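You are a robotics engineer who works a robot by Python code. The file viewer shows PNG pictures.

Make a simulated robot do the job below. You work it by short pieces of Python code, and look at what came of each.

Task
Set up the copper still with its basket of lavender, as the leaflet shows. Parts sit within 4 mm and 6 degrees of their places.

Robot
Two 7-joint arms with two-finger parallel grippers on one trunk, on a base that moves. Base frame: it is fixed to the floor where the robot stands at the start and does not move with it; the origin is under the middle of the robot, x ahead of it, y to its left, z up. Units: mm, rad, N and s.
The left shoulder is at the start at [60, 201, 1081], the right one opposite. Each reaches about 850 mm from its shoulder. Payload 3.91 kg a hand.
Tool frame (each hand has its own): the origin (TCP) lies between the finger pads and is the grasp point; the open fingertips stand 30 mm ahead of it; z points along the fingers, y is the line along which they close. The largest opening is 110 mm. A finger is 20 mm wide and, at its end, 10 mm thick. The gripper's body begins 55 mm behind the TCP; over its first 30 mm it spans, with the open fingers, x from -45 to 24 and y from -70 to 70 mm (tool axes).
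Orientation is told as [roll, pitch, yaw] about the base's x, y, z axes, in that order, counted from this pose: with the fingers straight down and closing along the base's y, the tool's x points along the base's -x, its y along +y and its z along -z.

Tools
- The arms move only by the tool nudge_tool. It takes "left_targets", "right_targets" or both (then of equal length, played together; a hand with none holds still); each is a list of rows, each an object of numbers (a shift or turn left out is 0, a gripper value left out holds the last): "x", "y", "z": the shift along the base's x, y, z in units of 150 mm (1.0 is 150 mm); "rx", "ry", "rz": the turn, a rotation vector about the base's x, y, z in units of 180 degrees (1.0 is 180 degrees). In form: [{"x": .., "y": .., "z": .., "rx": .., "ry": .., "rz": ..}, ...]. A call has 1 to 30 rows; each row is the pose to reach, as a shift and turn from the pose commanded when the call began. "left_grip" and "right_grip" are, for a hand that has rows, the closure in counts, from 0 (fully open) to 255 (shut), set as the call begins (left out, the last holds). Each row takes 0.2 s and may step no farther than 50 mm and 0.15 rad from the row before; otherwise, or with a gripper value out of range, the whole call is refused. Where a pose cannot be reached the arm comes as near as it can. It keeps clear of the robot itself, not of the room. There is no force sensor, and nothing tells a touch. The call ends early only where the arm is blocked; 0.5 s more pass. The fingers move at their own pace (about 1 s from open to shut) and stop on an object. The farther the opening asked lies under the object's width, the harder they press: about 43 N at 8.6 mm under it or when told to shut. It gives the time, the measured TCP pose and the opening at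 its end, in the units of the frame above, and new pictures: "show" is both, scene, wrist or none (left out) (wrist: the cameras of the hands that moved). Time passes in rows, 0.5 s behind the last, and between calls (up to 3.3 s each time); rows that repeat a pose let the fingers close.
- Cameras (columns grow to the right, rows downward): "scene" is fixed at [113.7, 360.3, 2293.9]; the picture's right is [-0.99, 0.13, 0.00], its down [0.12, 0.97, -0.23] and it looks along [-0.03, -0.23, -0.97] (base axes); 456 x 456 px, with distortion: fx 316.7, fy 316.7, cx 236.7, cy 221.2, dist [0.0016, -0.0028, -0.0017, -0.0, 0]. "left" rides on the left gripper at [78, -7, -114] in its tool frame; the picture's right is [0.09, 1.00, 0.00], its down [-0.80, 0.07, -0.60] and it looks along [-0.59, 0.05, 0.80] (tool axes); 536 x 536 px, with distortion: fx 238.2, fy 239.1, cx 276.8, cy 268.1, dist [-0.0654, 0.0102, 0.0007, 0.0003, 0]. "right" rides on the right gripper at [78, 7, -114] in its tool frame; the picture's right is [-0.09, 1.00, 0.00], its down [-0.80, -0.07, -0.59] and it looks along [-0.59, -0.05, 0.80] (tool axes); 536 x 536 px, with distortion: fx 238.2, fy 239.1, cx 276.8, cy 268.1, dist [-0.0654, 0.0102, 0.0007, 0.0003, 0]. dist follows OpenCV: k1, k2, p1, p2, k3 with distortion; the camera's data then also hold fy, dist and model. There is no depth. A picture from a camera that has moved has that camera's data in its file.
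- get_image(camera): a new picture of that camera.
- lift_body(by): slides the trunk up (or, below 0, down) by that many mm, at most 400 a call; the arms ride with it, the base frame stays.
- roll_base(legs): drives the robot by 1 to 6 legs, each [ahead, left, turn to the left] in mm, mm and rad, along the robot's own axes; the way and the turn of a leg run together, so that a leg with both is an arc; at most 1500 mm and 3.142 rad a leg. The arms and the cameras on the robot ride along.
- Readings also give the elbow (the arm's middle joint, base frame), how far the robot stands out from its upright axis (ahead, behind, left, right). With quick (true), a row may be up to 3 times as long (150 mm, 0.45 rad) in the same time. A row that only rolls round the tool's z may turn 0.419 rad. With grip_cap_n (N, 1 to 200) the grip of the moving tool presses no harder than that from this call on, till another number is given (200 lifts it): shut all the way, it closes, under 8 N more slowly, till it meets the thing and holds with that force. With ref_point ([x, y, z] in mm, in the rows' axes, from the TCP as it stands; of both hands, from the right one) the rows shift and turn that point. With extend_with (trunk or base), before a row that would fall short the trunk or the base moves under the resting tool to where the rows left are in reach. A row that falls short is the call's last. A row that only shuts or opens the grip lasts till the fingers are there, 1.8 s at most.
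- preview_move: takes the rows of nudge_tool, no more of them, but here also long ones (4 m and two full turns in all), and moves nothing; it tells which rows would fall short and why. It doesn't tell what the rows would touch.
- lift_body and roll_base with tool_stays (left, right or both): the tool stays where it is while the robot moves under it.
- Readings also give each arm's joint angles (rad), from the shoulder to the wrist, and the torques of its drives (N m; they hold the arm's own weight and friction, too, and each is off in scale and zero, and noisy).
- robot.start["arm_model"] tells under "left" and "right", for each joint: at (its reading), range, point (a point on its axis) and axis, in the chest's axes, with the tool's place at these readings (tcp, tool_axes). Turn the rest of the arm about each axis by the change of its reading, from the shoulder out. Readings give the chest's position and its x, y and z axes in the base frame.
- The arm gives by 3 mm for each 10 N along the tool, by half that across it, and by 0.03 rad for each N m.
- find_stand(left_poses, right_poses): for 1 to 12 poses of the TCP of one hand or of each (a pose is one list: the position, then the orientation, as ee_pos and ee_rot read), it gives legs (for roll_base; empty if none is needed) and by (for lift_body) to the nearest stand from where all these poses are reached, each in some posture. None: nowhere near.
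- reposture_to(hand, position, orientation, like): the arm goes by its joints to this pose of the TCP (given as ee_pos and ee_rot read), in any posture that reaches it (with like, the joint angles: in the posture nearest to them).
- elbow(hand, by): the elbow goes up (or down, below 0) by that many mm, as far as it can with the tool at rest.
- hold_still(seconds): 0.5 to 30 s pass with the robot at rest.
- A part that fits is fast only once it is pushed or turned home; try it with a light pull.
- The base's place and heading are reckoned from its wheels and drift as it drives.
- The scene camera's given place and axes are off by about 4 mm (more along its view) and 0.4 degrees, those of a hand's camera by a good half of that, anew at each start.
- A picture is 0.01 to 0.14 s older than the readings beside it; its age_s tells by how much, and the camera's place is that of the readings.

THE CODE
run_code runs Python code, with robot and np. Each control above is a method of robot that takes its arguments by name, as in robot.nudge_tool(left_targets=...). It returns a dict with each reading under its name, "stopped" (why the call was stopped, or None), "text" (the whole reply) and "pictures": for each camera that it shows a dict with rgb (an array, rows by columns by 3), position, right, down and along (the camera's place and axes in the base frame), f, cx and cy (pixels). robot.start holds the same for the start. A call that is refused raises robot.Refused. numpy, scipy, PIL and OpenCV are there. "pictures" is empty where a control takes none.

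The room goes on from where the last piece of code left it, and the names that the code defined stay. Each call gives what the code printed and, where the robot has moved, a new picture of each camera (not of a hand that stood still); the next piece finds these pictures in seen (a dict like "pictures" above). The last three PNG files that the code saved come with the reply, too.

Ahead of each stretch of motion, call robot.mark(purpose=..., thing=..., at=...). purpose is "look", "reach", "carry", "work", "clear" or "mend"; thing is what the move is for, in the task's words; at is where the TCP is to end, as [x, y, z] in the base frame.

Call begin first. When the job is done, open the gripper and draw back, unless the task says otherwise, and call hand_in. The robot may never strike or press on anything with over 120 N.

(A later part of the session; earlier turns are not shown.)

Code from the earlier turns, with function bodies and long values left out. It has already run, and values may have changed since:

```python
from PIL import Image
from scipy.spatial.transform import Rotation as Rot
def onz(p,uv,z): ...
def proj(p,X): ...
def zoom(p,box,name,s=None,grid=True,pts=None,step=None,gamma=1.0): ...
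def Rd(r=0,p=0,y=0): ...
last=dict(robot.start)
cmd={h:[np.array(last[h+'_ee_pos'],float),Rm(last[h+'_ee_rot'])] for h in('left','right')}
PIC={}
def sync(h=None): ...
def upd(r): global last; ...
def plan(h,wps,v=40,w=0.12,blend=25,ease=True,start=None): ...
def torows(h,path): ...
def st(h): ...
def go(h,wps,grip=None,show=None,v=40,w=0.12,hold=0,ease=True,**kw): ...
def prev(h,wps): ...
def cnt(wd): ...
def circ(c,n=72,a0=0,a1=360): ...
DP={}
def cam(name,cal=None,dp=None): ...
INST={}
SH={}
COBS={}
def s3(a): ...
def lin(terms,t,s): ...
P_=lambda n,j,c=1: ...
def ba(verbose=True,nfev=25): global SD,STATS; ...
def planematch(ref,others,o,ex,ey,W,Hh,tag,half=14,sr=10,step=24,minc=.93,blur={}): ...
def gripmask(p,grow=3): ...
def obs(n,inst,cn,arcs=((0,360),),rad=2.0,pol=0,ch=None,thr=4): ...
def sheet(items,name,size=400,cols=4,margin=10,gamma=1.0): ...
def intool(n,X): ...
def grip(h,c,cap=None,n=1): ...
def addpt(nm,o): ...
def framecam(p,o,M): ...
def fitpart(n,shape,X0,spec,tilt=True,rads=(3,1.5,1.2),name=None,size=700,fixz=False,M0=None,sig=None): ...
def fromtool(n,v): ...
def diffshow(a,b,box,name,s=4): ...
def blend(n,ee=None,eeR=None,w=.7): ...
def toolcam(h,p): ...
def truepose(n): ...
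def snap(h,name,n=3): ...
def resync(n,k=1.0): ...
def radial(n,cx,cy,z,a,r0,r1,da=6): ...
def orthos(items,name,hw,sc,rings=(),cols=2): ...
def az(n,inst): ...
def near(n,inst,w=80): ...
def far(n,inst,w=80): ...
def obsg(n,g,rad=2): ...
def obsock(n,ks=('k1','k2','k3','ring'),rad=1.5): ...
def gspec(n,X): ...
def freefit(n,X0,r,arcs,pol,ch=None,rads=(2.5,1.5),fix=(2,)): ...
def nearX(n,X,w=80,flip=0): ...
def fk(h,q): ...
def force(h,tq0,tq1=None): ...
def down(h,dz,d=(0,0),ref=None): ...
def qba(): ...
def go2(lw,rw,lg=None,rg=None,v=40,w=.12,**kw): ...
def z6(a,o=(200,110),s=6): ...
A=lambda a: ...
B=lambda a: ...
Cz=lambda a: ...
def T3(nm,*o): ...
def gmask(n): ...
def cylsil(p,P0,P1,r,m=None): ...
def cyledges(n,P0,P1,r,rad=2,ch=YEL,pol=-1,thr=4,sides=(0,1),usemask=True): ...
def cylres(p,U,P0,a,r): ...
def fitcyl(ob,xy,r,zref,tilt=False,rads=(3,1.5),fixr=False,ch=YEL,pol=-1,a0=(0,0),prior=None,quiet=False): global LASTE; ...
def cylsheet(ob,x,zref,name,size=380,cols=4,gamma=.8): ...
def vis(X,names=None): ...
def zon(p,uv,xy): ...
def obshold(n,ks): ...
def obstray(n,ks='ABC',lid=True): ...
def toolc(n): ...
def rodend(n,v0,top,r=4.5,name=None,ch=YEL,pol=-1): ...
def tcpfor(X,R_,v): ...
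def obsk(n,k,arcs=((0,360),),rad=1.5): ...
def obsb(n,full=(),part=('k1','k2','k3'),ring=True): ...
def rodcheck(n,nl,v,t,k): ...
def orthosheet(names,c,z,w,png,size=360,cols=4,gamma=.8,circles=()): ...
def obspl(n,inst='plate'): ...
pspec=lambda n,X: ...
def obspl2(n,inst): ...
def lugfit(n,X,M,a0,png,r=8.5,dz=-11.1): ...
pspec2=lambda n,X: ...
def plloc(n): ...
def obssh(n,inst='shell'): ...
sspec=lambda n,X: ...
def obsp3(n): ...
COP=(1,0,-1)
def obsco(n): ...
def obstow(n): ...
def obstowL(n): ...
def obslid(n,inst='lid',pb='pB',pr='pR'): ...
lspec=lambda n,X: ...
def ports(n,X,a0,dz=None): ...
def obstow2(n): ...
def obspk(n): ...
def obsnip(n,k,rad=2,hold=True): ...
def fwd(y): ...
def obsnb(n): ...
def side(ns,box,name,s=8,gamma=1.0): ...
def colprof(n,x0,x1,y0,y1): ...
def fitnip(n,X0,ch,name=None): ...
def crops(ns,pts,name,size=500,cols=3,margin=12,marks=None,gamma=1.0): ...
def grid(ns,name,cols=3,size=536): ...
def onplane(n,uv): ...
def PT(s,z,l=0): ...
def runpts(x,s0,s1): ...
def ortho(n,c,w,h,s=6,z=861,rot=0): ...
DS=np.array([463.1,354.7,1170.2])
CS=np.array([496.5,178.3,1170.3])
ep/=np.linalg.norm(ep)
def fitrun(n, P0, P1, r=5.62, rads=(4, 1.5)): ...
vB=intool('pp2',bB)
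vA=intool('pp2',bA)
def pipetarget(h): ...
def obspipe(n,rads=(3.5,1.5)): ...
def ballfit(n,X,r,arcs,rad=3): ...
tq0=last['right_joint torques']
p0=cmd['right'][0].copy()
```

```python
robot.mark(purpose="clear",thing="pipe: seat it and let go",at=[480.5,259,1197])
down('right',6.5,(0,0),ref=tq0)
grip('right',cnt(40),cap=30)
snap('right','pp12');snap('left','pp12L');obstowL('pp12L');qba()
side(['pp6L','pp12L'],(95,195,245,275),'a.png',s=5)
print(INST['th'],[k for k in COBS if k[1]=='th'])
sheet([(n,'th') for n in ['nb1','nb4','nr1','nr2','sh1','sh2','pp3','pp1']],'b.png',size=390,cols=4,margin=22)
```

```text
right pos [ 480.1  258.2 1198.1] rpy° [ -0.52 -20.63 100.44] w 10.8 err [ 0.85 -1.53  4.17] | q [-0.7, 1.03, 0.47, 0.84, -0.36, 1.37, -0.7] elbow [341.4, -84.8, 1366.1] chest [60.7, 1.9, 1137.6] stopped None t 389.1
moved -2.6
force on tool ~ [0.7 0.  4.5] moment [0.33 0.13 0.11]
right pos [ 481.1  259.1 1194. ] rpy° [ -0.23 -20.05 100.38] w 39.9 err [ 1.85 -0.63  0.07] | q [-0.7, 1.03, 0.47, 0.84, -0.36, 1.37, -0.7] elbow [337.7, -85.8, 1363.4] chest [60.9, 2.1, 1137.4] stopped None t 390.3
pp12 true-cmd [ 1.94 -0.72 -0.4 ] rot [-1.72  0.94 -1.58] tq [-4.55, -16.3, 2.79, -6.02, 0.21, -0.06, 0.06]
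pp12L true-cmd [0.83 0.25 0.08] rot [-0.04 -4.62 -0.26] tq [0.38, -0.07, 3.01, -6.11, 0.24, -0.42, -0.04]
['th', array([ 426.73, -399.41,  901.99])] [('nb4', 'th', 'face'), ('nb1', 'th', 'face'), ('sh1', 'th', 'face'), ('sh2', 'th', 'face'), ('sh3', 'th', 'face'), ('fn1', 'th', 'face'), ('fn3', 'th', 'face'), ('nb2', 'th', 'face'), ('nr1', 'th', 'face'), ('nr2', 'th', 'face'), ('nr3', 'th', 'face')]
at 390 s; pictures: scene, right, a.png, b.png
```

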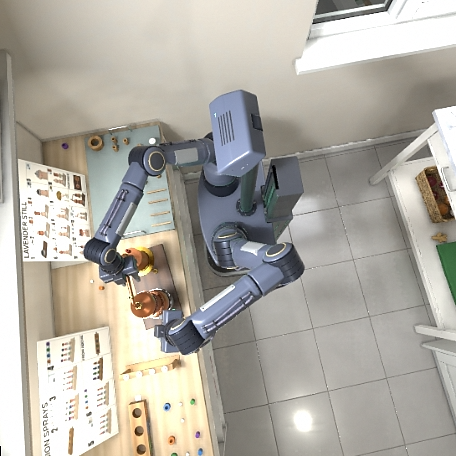

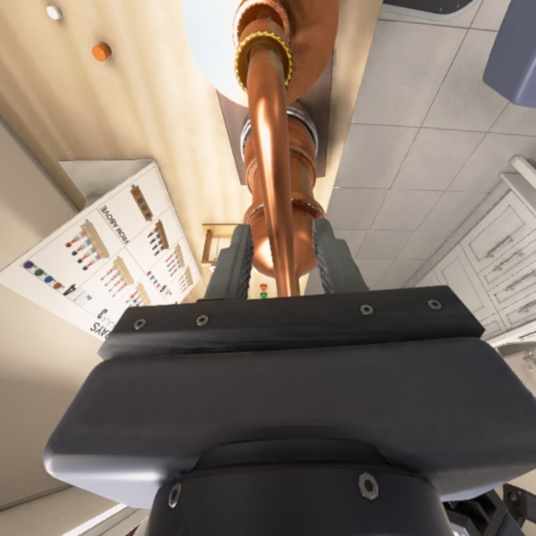

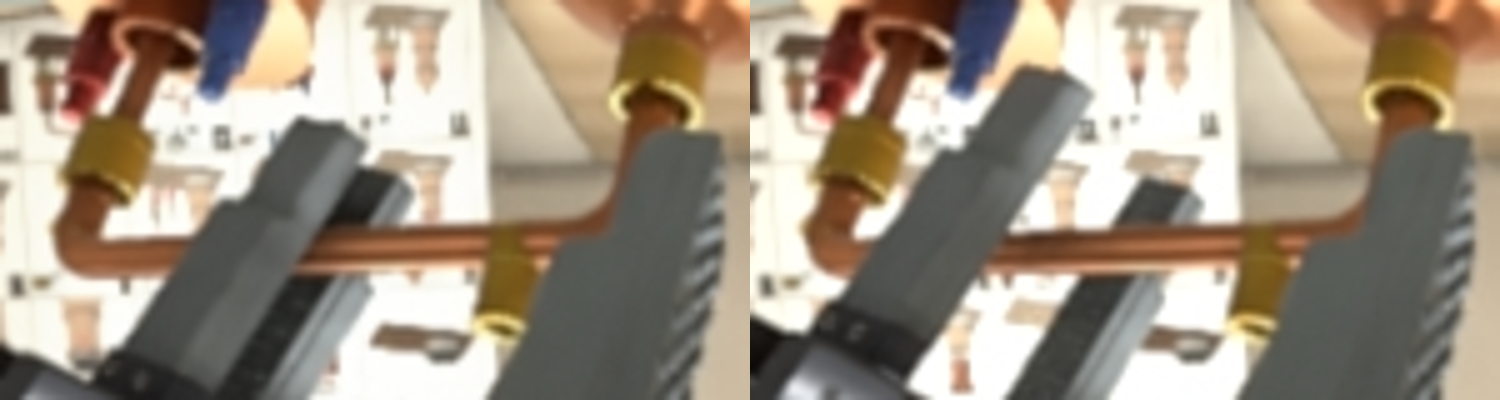

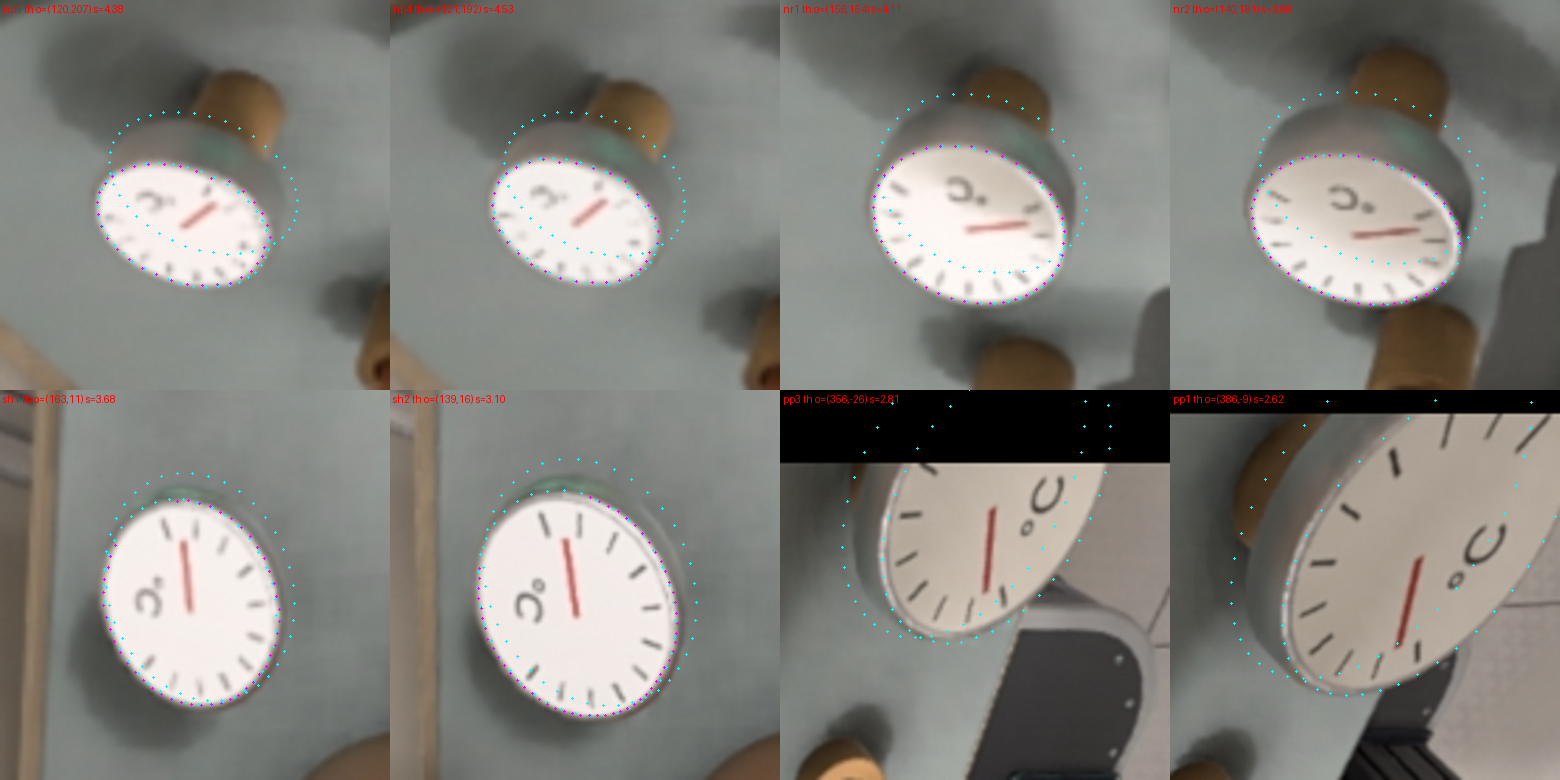

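```python
def cr(n,box,s): 
    x0,y0,x1,y1=box;return np.array(Image.fromarray(PIC[n]['rgb'][y0:y1,x0:x1][::-1,::-1]).resize(((x1-x0)*s,(y1-y0)*s),Image.LANCZOS))
Image.fromarray(np.hstack([cr('dm2',(320,165,470,265),6),cr('dm2',(470,130,536,230),6)])).save('a.png')
grid(['dm1','dm3','dm4','sv2','r3','pl8'],'b.png')
p=cam('sh2');z=902
lab=onz(p,np.array([139+(530-390)/3.1,16+(600-390)/3.1]),z);c=INST['th'][1];print(lab-c,np.degrees(np.arctan2(*(c-lab)[1::-1])))
xt=fitcyl([(n,892,900) for n in ['nb1','nb4','nr1','nr2','nr3']],c[:2],16.5,902,ch=(1,1,1),pol=0)
zoom(PIC['nr3'],(130,150,260,280),'c.png',s=7,grid=False,gamma=.7,pts=proj(cam('nr3'),np.vstack([circ(np.array([*c[:2],zz,r]),40) for zz,r in((902,16.5),(890,16.5),(862.7,8.5))])))
```

```text
[-7.26 -1.08  0.01] 8.42975048233018
cyl xy [ 426.49 -399.39] tilt/100 [0. 0.] r 15.13 sd [0.23 0.11 0.   0.   0.13] n [5, 6, 7, 5, 6] med 0.18
at 390 s; pictures: a.png, b.png, c.png
```

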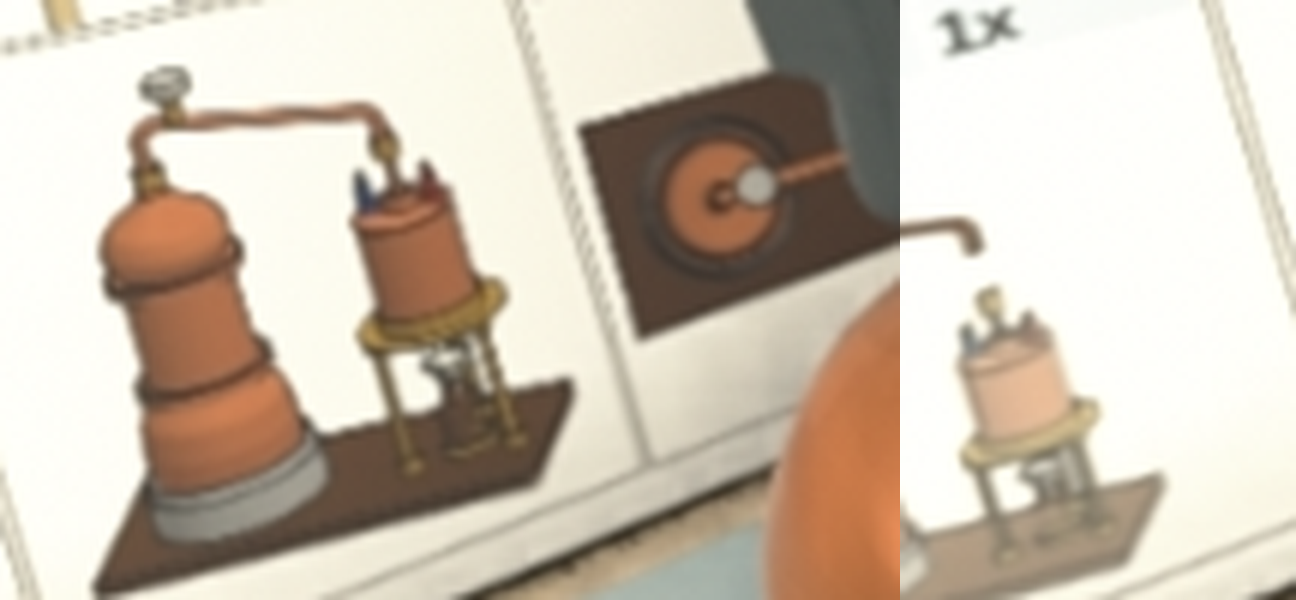

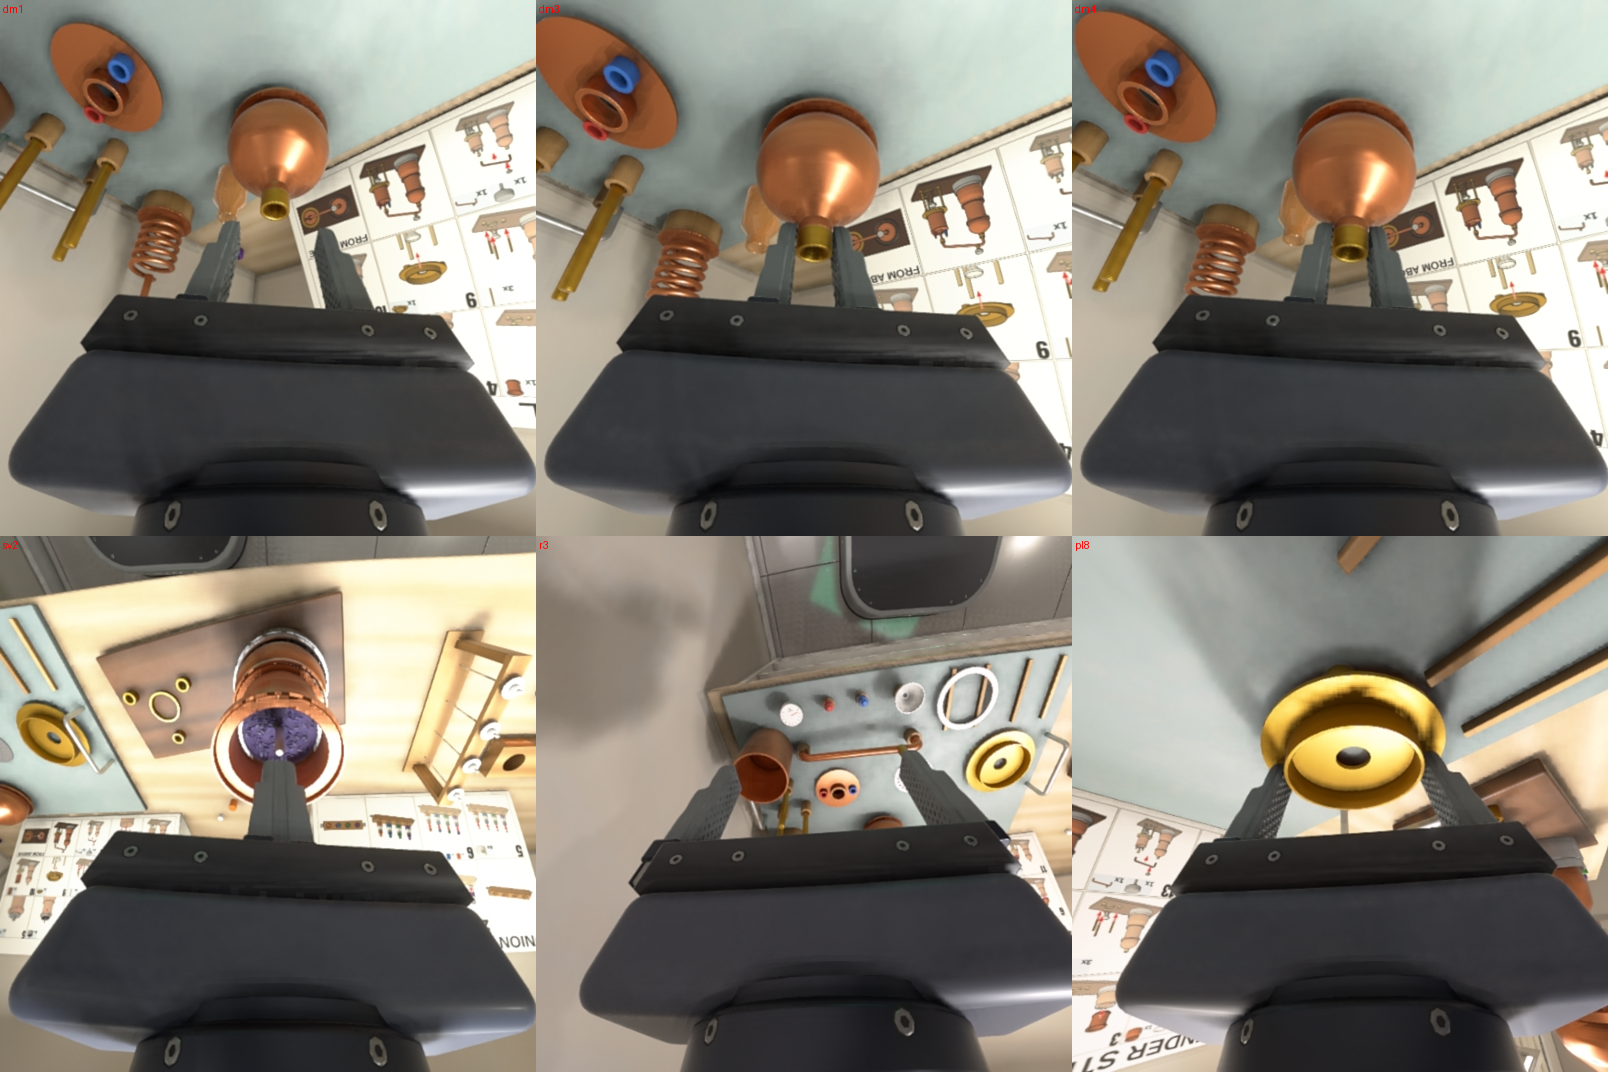

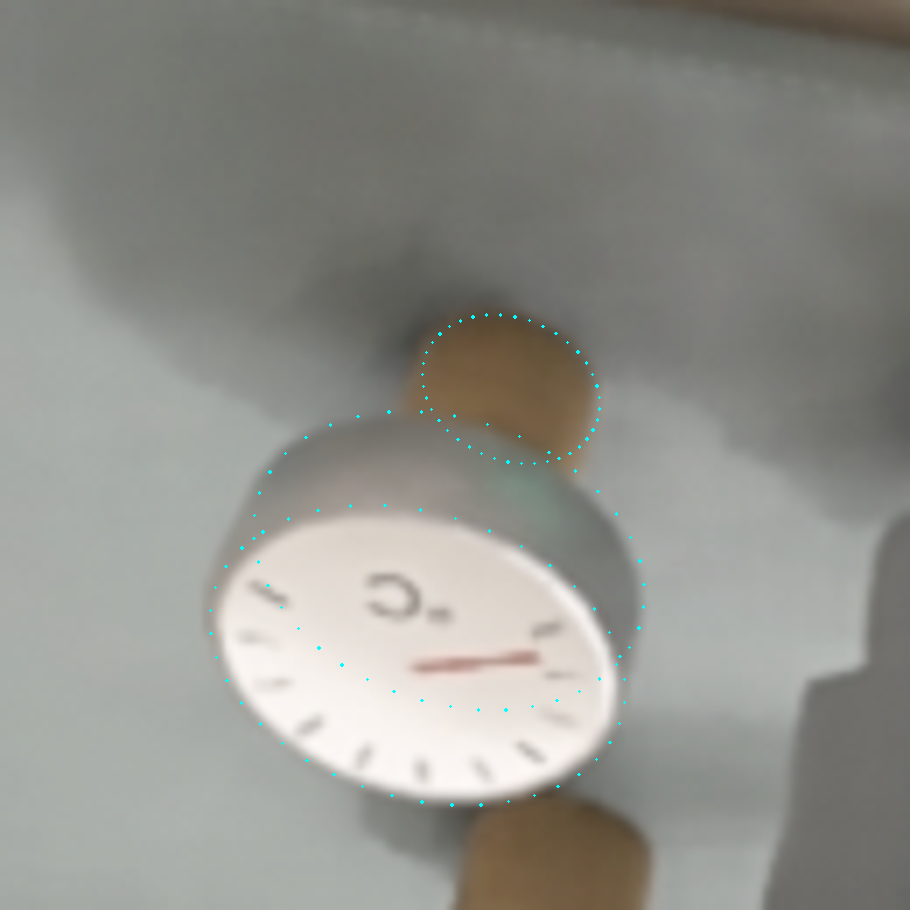

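```python
Rt=Rd(0,-35,15);Rw=Rd(0,-35,22.2)
TH=np.array([426.7,-399.4,896.]);Gt=TH-Rt[:,2]*16.5;print(Gt)
WELL=CS+ep*149.8;WELL[2]=1227.5;print(WELL)
Gw=WELL+[0,0,6+27+8]-Rw[:,2]*16.5;print(Gw)
prev('right',[((480,255,1252),None),((460,110,1250),Rd(0,-24,80)),((420,-200,1090),Rd(0,-32,35)),(Gt-Rt[:,2]*50+[0,0,15],Rt),(Gt,None),(Gt+[0,0,50],None),((420,-100,1150),None),((420,120,1285),Rw),(Gw,None),(Gw-[0,0,45],None)])
RL=Rd(0,-42,-55);PL=np.array([356,486,1307.])
prev('left',[(PL,RL)])
```

```text
[ 417.56 -401.85  909.52]
[ 468.63  325.48 1227.5 ]
[ 459.87  321.91 1282.02]
every row is in reach
every row is in reach
at 390 s; pictures: scene
```

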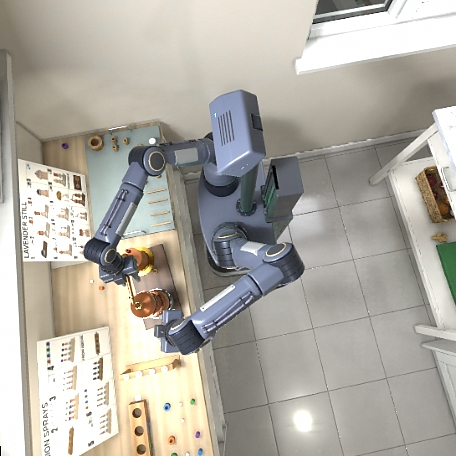

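```python
def go2(wl,wr,gl=None,gr=None,wlrate=0.07,**kw):
    pl=plan('left',wl,v=12,w=wlrate);pr=plan('right',wr);n=max(len(pl),len(pr));assert n<=30,n
    pl+=[pl[-1]]*(n-len(pl));pr+=[pr[-1]]*(n-len(pr))
    a=dict(left_targets=torows('left',pl),right_targets=torows('right',pr))
    if gl is not None:a['left_grip']=gl
    if gr is not None:a['right_grip']=gr
    r=upd(robot.nudge_tool(**a,**kw))
    cmd['left']=[pl[-1][0].copy(),pl[-1][1].copy()];cmd['right']=[pr[-1][0].copy(),pr[-1][1].copy()]
    if r['stopped']: print('STOPPED',r['text']);sync('left');sync('right')
    st('left');st('right');return r
robot.mark(purpose="clear",thing="pipe",at=[484,240,1250])
go('right',[((484,240,1250),None,22)],ease=False)
robot.mark(purpose="reach",thing="thermometer",at=[round(float(v),1) for v in Gt])
go2([(PL,RL)],[((460,110,1250),Rd(0,-24,80)),((420,-200,1090),Rd(0,-32,35)),(Gt-Rt[:,2]*22+[0,0,22],Rt)],gr=cnt(52))
snap('right','th1');snap('left','th1L')
sheet([('th1','th')],'a.png',size=500,margin=25)
```

```text
right pos [ 486.3  239.2 1250.2] rpy° [ -0.29 -20.05 100.38] w 39.9 err [ 2.3 -0.8  0.2] | q [-0.72, 1.0, 0.47, 0.7, -0.35, 1.53, -0.72] elbow [331.5, -88.2, 1373.7] chest [60.9, 2.1, 1137.5] stopped None t 391.6
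left pos [ 357.   487.2 1307. ] rpy° [ -0.29 -42.17 -54.72] w 50.4 err [1.  1.2 0. ] | q [-0.12, 0.1, -1.3, 1.2, 0.62, 1.95, -1.99] elbow [152.7, 314.5, 1453.8] chest [61.4, 0.1, 1135.2] stopped None t 396.3
right pos [ 408.6 -407.8  949.4] rpy° [ -0.11 -35.07  15.36] w 52.1 err [ 3.23 -2.68 -0.14] | q [0.65, 0.34, -0.32, 2.2, 1.38, 0.48, -2.52] elbow [208.5, -374.6, 1411.1] chest [61.4, 0.1, 1135.2] stopped None t 396.3
th1 true-cmd [ 2.37 -3.09 -0.28] rot [-1.63 -0.57  4.85] tq [-2.09, -10.24, 0.98, -2.07, 0.23, 0.56, 0.06]
th1L true-cmd [0.49 1.57 0.21] rot [-4.32  0.99  1.35] tq [-1.47, -2.73, 0.74, -6.23, 0.62, 0.24, -0.1]
at 396 s; pictures: scene, right, left, a.png
```

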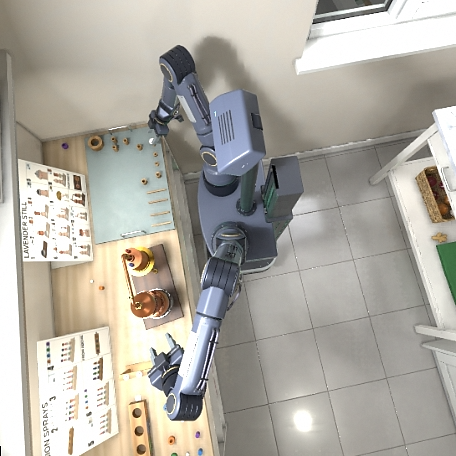

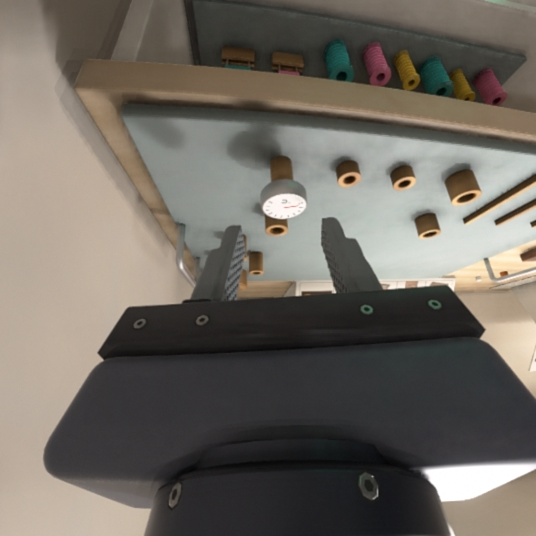

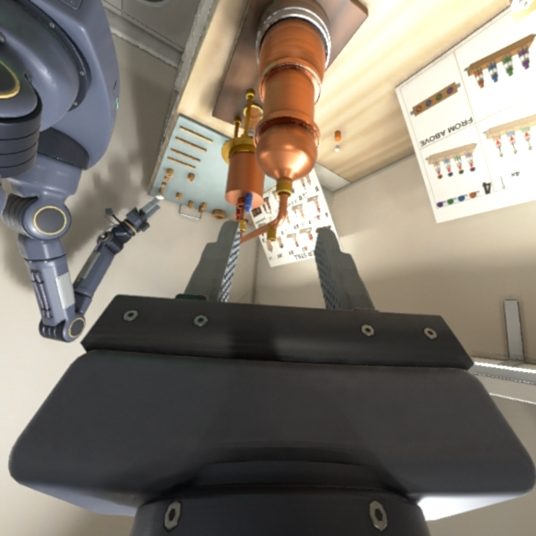

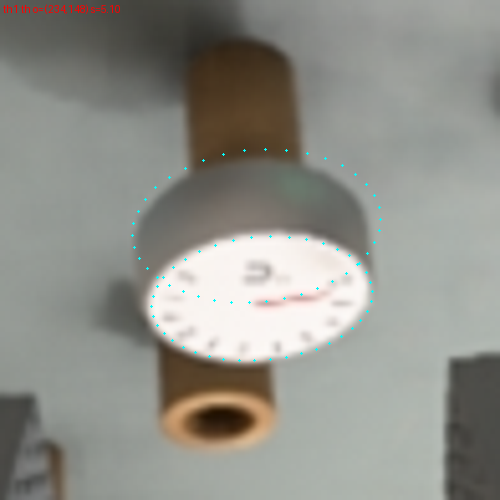

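```python
SH[('th','bot')]=np.array([-12.,16.4])
def obsth(n,dial=True):
    for rad in(2.5,1.5):
        if dial: obs(n,'th','face',pol=-1,rad=rad)
        for k in('nB','nR'): obs(n,k,'htop',arcs=far(n,k,80),pol=-1,rad=rad,ch=COP)
        if dial: obs(n,'wB','out',arcs=far(n,'wB',80),pol=-1,rad=rad,ch=COP)
        obs(n,'wA','in',pol=1,rad=rad)
        qba()
obsth('th1');resync('th1',0)
t,M=truepose('th1');print(t,INST['th'],intool('th1',TH))
sheet([('th1','th'),('th1','nR'),('th1','wA'),('th1','wB')],'a.png',size=380,margin=15)
zoom(PIC['th1L'],(225,165,315,255),'b.png',s=10,grid=False,pts=proj(cam('th1L'),np.vstack([circ(np.array([*WELL,7.]),30),circ(np.array([*DS,11.3]),30),circ(np.array([*CS,10.4]),30)])))
```

```text
resync [ 0. -0. -0.] [-1.95  0.28  5.23]
[ 407.82 -407.75  949.23] ['th', array([ 426.78, -399.5 ,  901.78])] [13.76  3.17 55.31]
at 396 s; pictures: a.png, b.png
```

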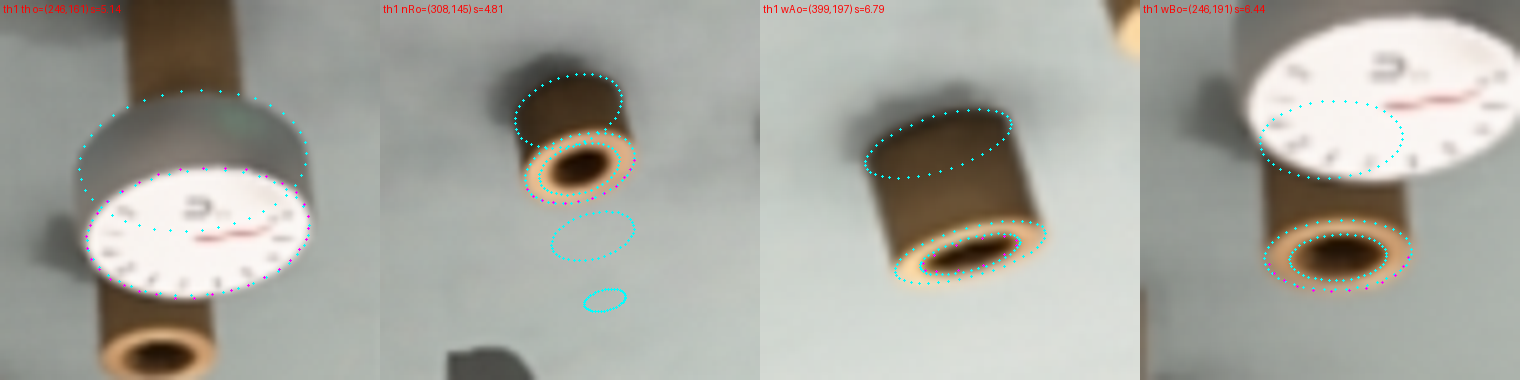

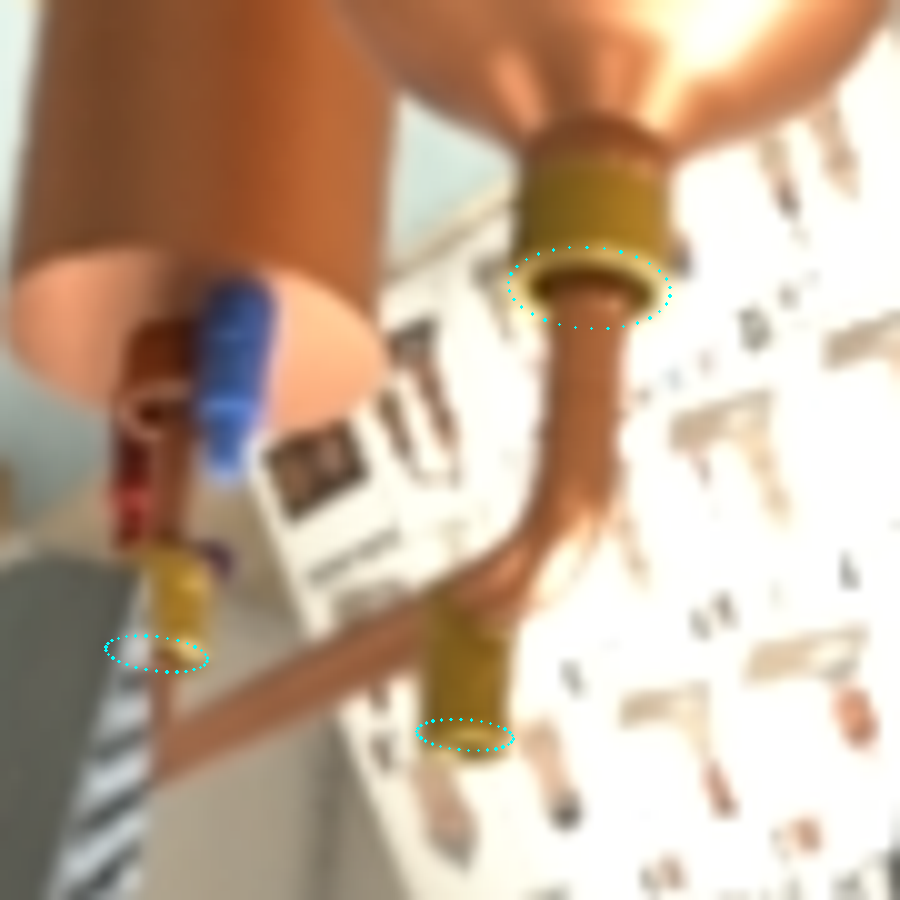

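```python
off=t-cmd['right'][0];print(off)
go('right',[(Gt-0.7*off,Rt,14)])
snap('right','th2');obsth('th2')
t,M=truepose('th2');print(t,INST['th'],intool('th2',TH),Rot.from_matrix(M@Rd(0,0,0).T).as_euler('xyz',degrees=True))
zoom(PIC['th2'],(215,170,350,300),'a.png',s=7,grid=False,gamma=.8)
```

```text
[ 2.45 -2.63 -0.31]
right pos [ 418.1 -401.1  909.8] rpy° [ -0.06 -34.89  14.9 ] w 52.1 err [ 2.26 -1.09  0.07] | q [0.68, 0.49, -0.26, 2.19, 1.67, 0.47, -2.8] elbow [243.3, -399.8, 1381.3] chest [61.5, 0.0, 1135.2] stopped None t 398.6
th2 true-cmd [ 2.06 -1.11 -0.33] rot [-1.07  2.18 -2.54] tq [-2.34, -11.41, 1.03, -1.13, 0.09, 0.67, 0.07]
[ 417.94 -401.02  909.43] ['th', array([ 426.81, -399.53,  901.72])] [ 0.38 -0.67 16.1 ] [ -0.04 -34.83  14.86]
at 399 s; pictures: scene, right, a.png
```

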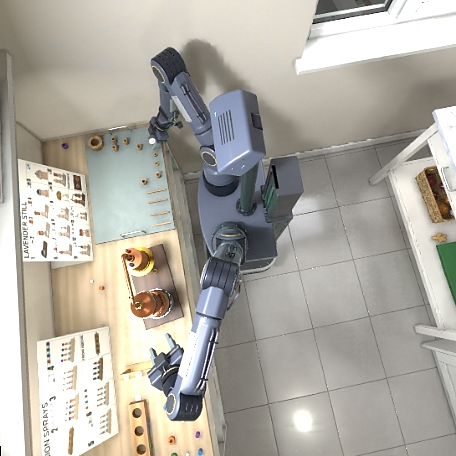

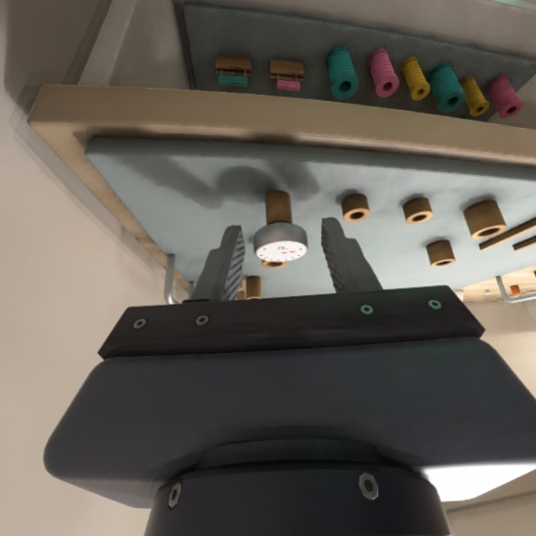

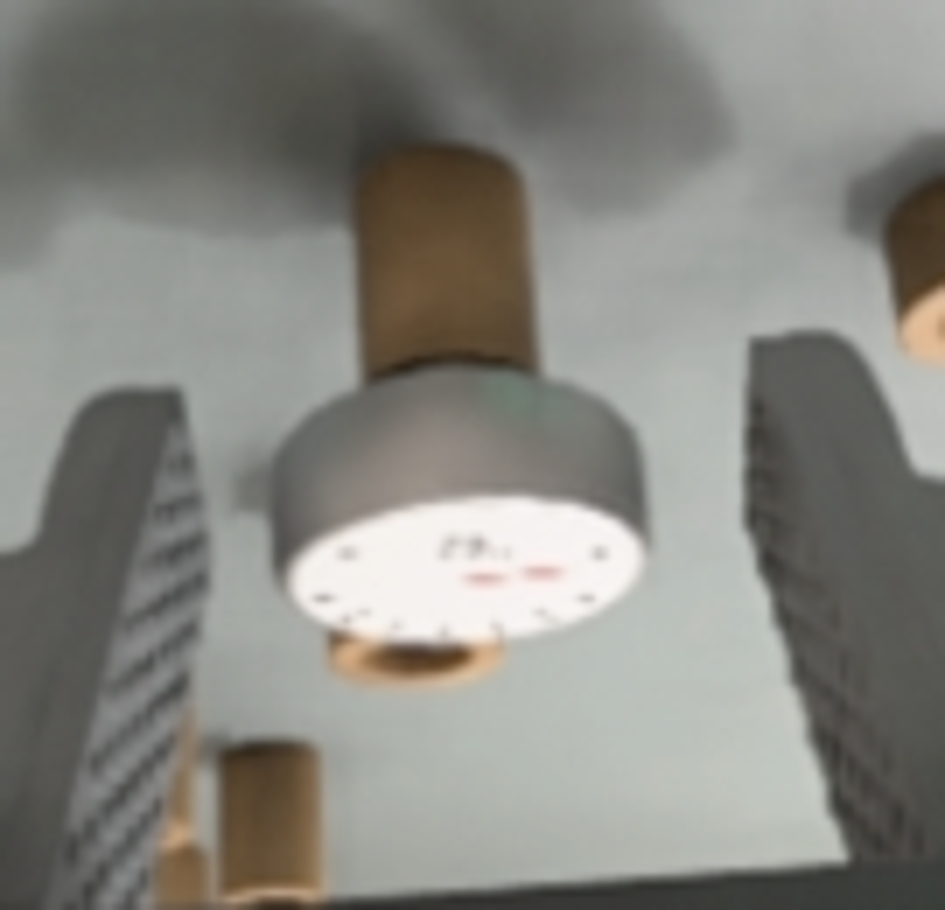

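```python
tq0=last['right_joint torques']
grip('right',255,cap=14)
snap('right','th3');obsth('th3',dial=False)
robot.mark(purpose="carry",thing="thermometer",at=[460,322,1247])
p0=cmd['right'][0].copy()
go('right',[(p0+[0,0,26],None,9),(p0+[0,0,48],None,16)])
force('right',tq0)
snap('right','th4')
side(['th3','th4'],(235,160,330,280),'a.png',s=8,gamma=.8)
```

```text
right pos [ 417.7 -401.5  910. ] rpy° [ -0.4  -34.89  15.01] w 33.0 err [ 1.86 -1.49  0.27] | q [0.68, 0.48, -0.27, 2.19, 1.68, 0.47, -2.81] elbow [245.5, -397.2, 1383.2] chest [61.5, -0.1, 1135.2] stopped None t 400.6
th3 true-cmd [ 1.55 -1.68 -0.07] rot [-6.57  0.78 -3.8 ] tq [-2.26, -10.56, 1.0, -0.91, -0.09, 0.65, 0.09]
right pos [ 417.5 -399.3  957.8] rpy° [ -0.46 -34.72  15.01] w 32.7 err [1.66 0.71 0.07] | q [0.61, 0.32, -0.3, 2.21, 1.37, 0.44, -2.47] elbow [208.8, -369.4, 1417.0] chest [61.4, 0.2, 1135.2] stopped None t 402.0
force on tool ~ [-5.2  4.   8.4] moment [-0.71  0.35 -0.47]
th4 true-cmd [ 0.89 -0.32 -0.1 ] rot [-7.19  2.83 -4.45] tq [-1.81, -9.08, 1.0, -2.58, 0.16, 0.7, 0.04]
at 402 s; pictures: scene, right, a.png
```

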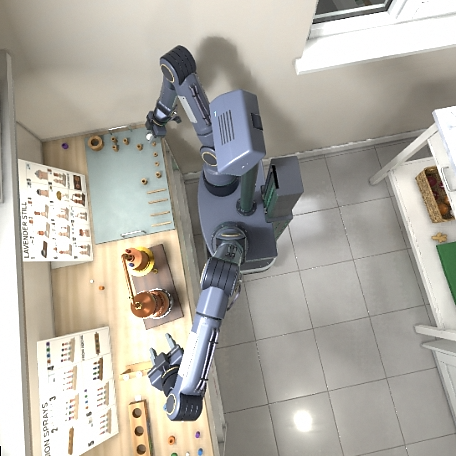

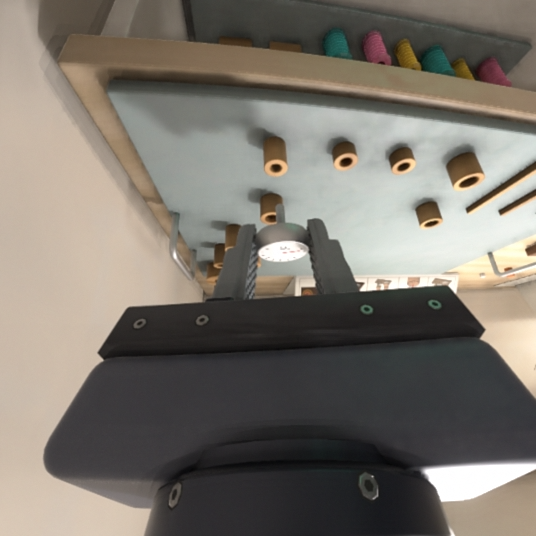

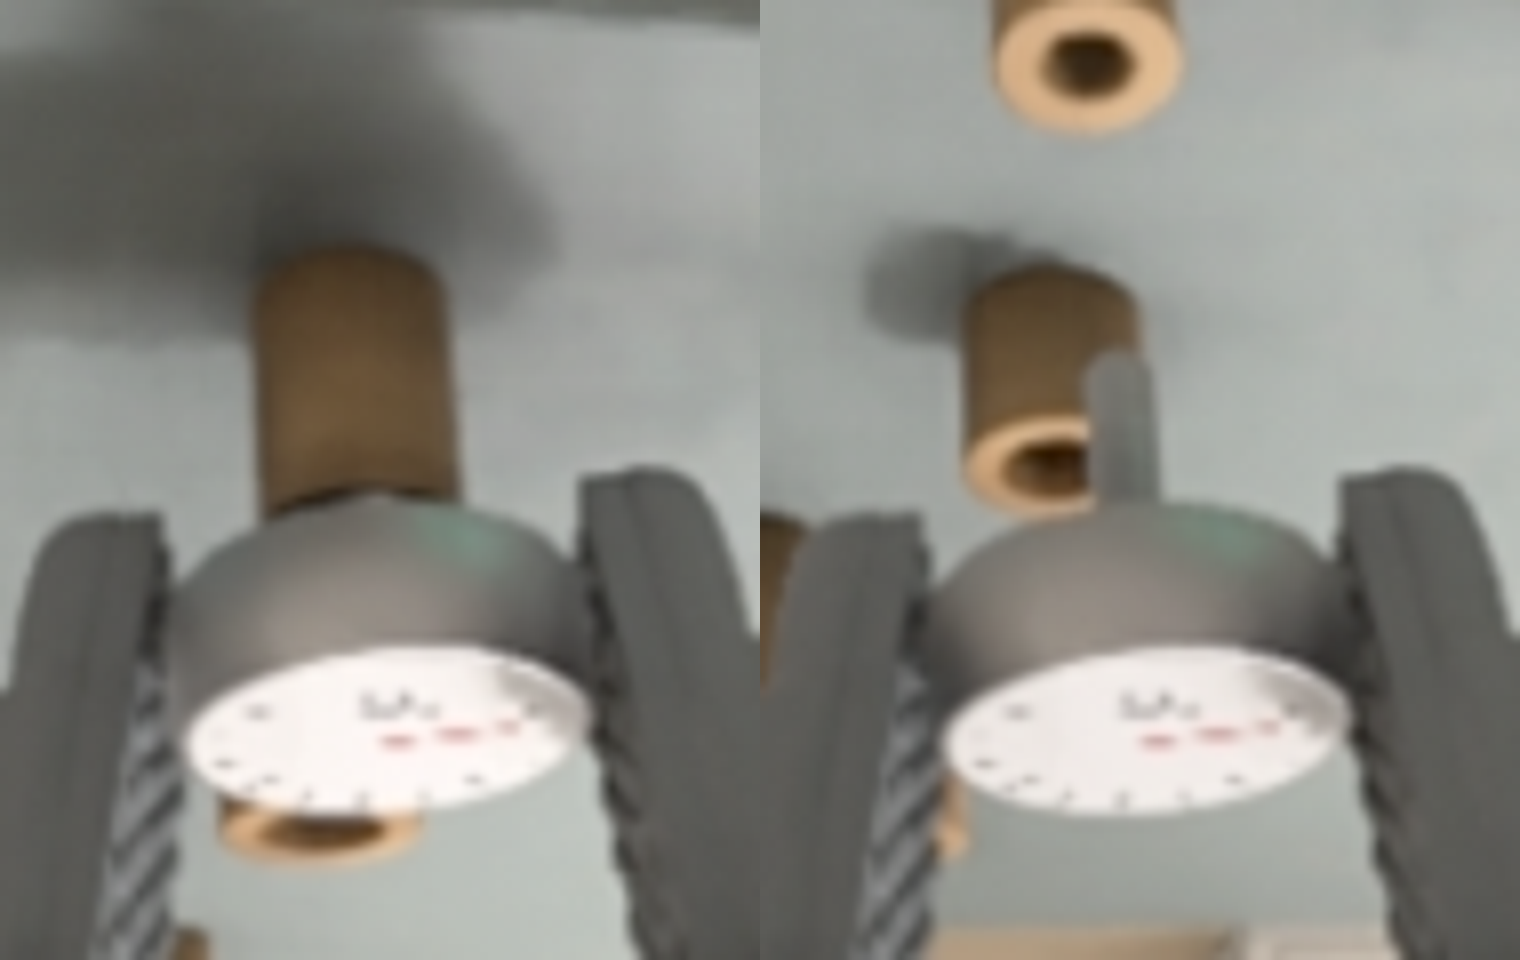

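```python
PIC['th4x']=dict(PIC['th3']);PIC['th4x']['rgb']=PIC['th4']['rgb'];DP['th4x']=DP['th3'].copy()
for n in('th2','th4x'):
    X,M=fitpart(n,'th',INST['th'][1],{'face':(-1,None,None)},tilt=True,fixz=True)
p=cam('th4x');print(p['position'])
xs=fitcyl([('th4x',872,883)],X[:2],3,880,ch=(1,1,1),pol=0,prior=1.0,rads=(2.5,1.5))
xs=fitcyl([('th4x',872,883)],X[:2],3,880,ch=COP,pol=0,prior=1.0,rads=(2.5,1.5))
f=fwd(15);print(zon(p,np.array([235+(1118-760)/8-.5,160+352/8-.5]),X[:2]-3*f[:2]))
pts=np.vstack([circ(np.array([*X,15.6]),60),circ(np.array([*X[:2],X[2]-12,16.4]),60)]+[circ(np.array([*X[:2],z,3]),16) for z in(870,880)])
zoom(p,(245,190,320,270),'a.png',s=12,grid=False,pts=proj(p,pts))
```

```text
th2 th world [ 426.78 -399.62  901.71] tool [-2.91 -0.89 11.42] axis [-25.94  13.74 999.57] med 0.11 {'face': 36}
th4x th world [ 426.58 -398.7   901.71] tool [-3.31  0.4  12.01] axis [-25.62  22.69 999.41] med 0.08 {'face': 24}
[ 292.58 -431.16  958.95]
cyl xy [ 426.62 -399.51] tilt/100 [-0.  0.] r 2.98 sd [0.3  0.12 0.   0.   0.22] n [8] med 0.04
cyl xy [ 426.58 -398.7 ] tilt/100 [-0.  0.] r 3.69 sd [0.3  0.3  0.   0.   0.39] n [4] med 0.0
[ 423.82 -400.08  868.3 ]
at 402 s; pictures: a.png
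```

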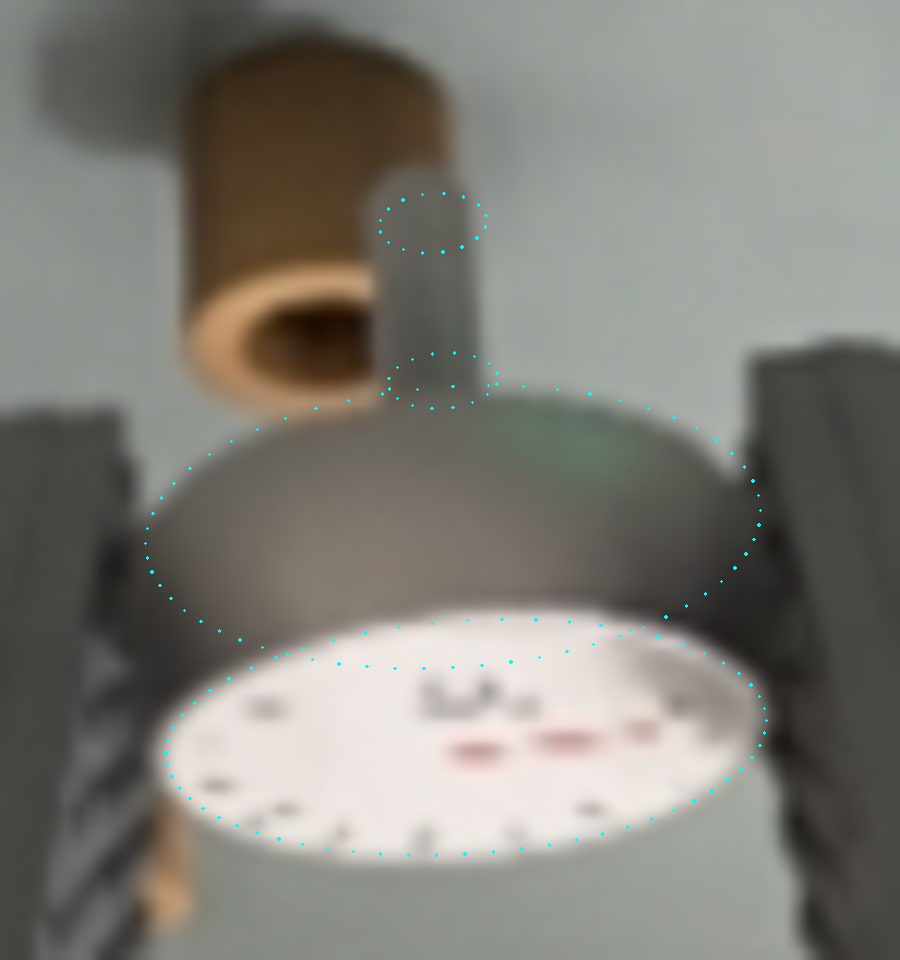

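```python
vT=intool('th3',[426.8,-399.62,868.4]);vF=intool('th3',[426.58,-398.75,901.7]);t3,M3=truepose('th3')
aT=(vF-vT)/np.linalg.norm(vF-vT)
def upright(R_,a):
    w=R_@a;rv=np.cross(w,[0,0,1.]);return Rot.from_rotvec(rv).as_matrix()@R_
Rw2=upright(Rot.from_euler('z',7.2,degrees=True).as_matrix()@M3,aT)
print(vT,vF,Rot.from_matrix(Rw2@Rd(0,0,0).T).as_euler('xyz',degrees=True))
Gw=WELL+[0,0,8]-Rw2@vT;print(Gw)
go('right',[((420,-130,1150),None,38),((428,110,1288),Rw2,38),(Gw+[-5,-22,11],None,34),(Gw,None,14)])
tq0=last['right_joint torques']
snap('right','th5');snap('left','th5L')
zoom(PIC['th5'],(235,150,330,280),'a.png',s=8,grid=False)
zoom(PIC['th5L'],(235,175,315,280),'b.png',s=10,grid=False)
```

```text
[15.75 -0.34 39.34] [-3.29  0.36 12.02] [  1.46 -34.87  21.14]
[ 459.95  321.42 1276.78]
right pos [ 461.6  319.4 1277.1] rpy° [  1.49 -34.61  21.03] w 32.7 err [ 1.65 -2.02  0.32] | q [-0.92, 1.13, 0.86, 0.7, -1.31, 1.52, 0.98] elbow [305.4, -22.7, 1356.2] chest [61.7, 1.8, 1135.0] stopped None t 408.4
th5 true-cmd [ 1.32 -2.05 -0.44] rot [-0.61  4.5  -1.52] tq [-2.78, -16.5, 2.98, -4.39, -0.42, -0.2, 0.02]
th5L true-cmd [0.39 3.35 0.42] rot [-5.1   1.56  0.95] tq [-1.61, -2.68, 0.77, -6.06, 0.56, 0.22, -0.08]
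at 408 s; pictures: scene, right, a.png, b.png
```

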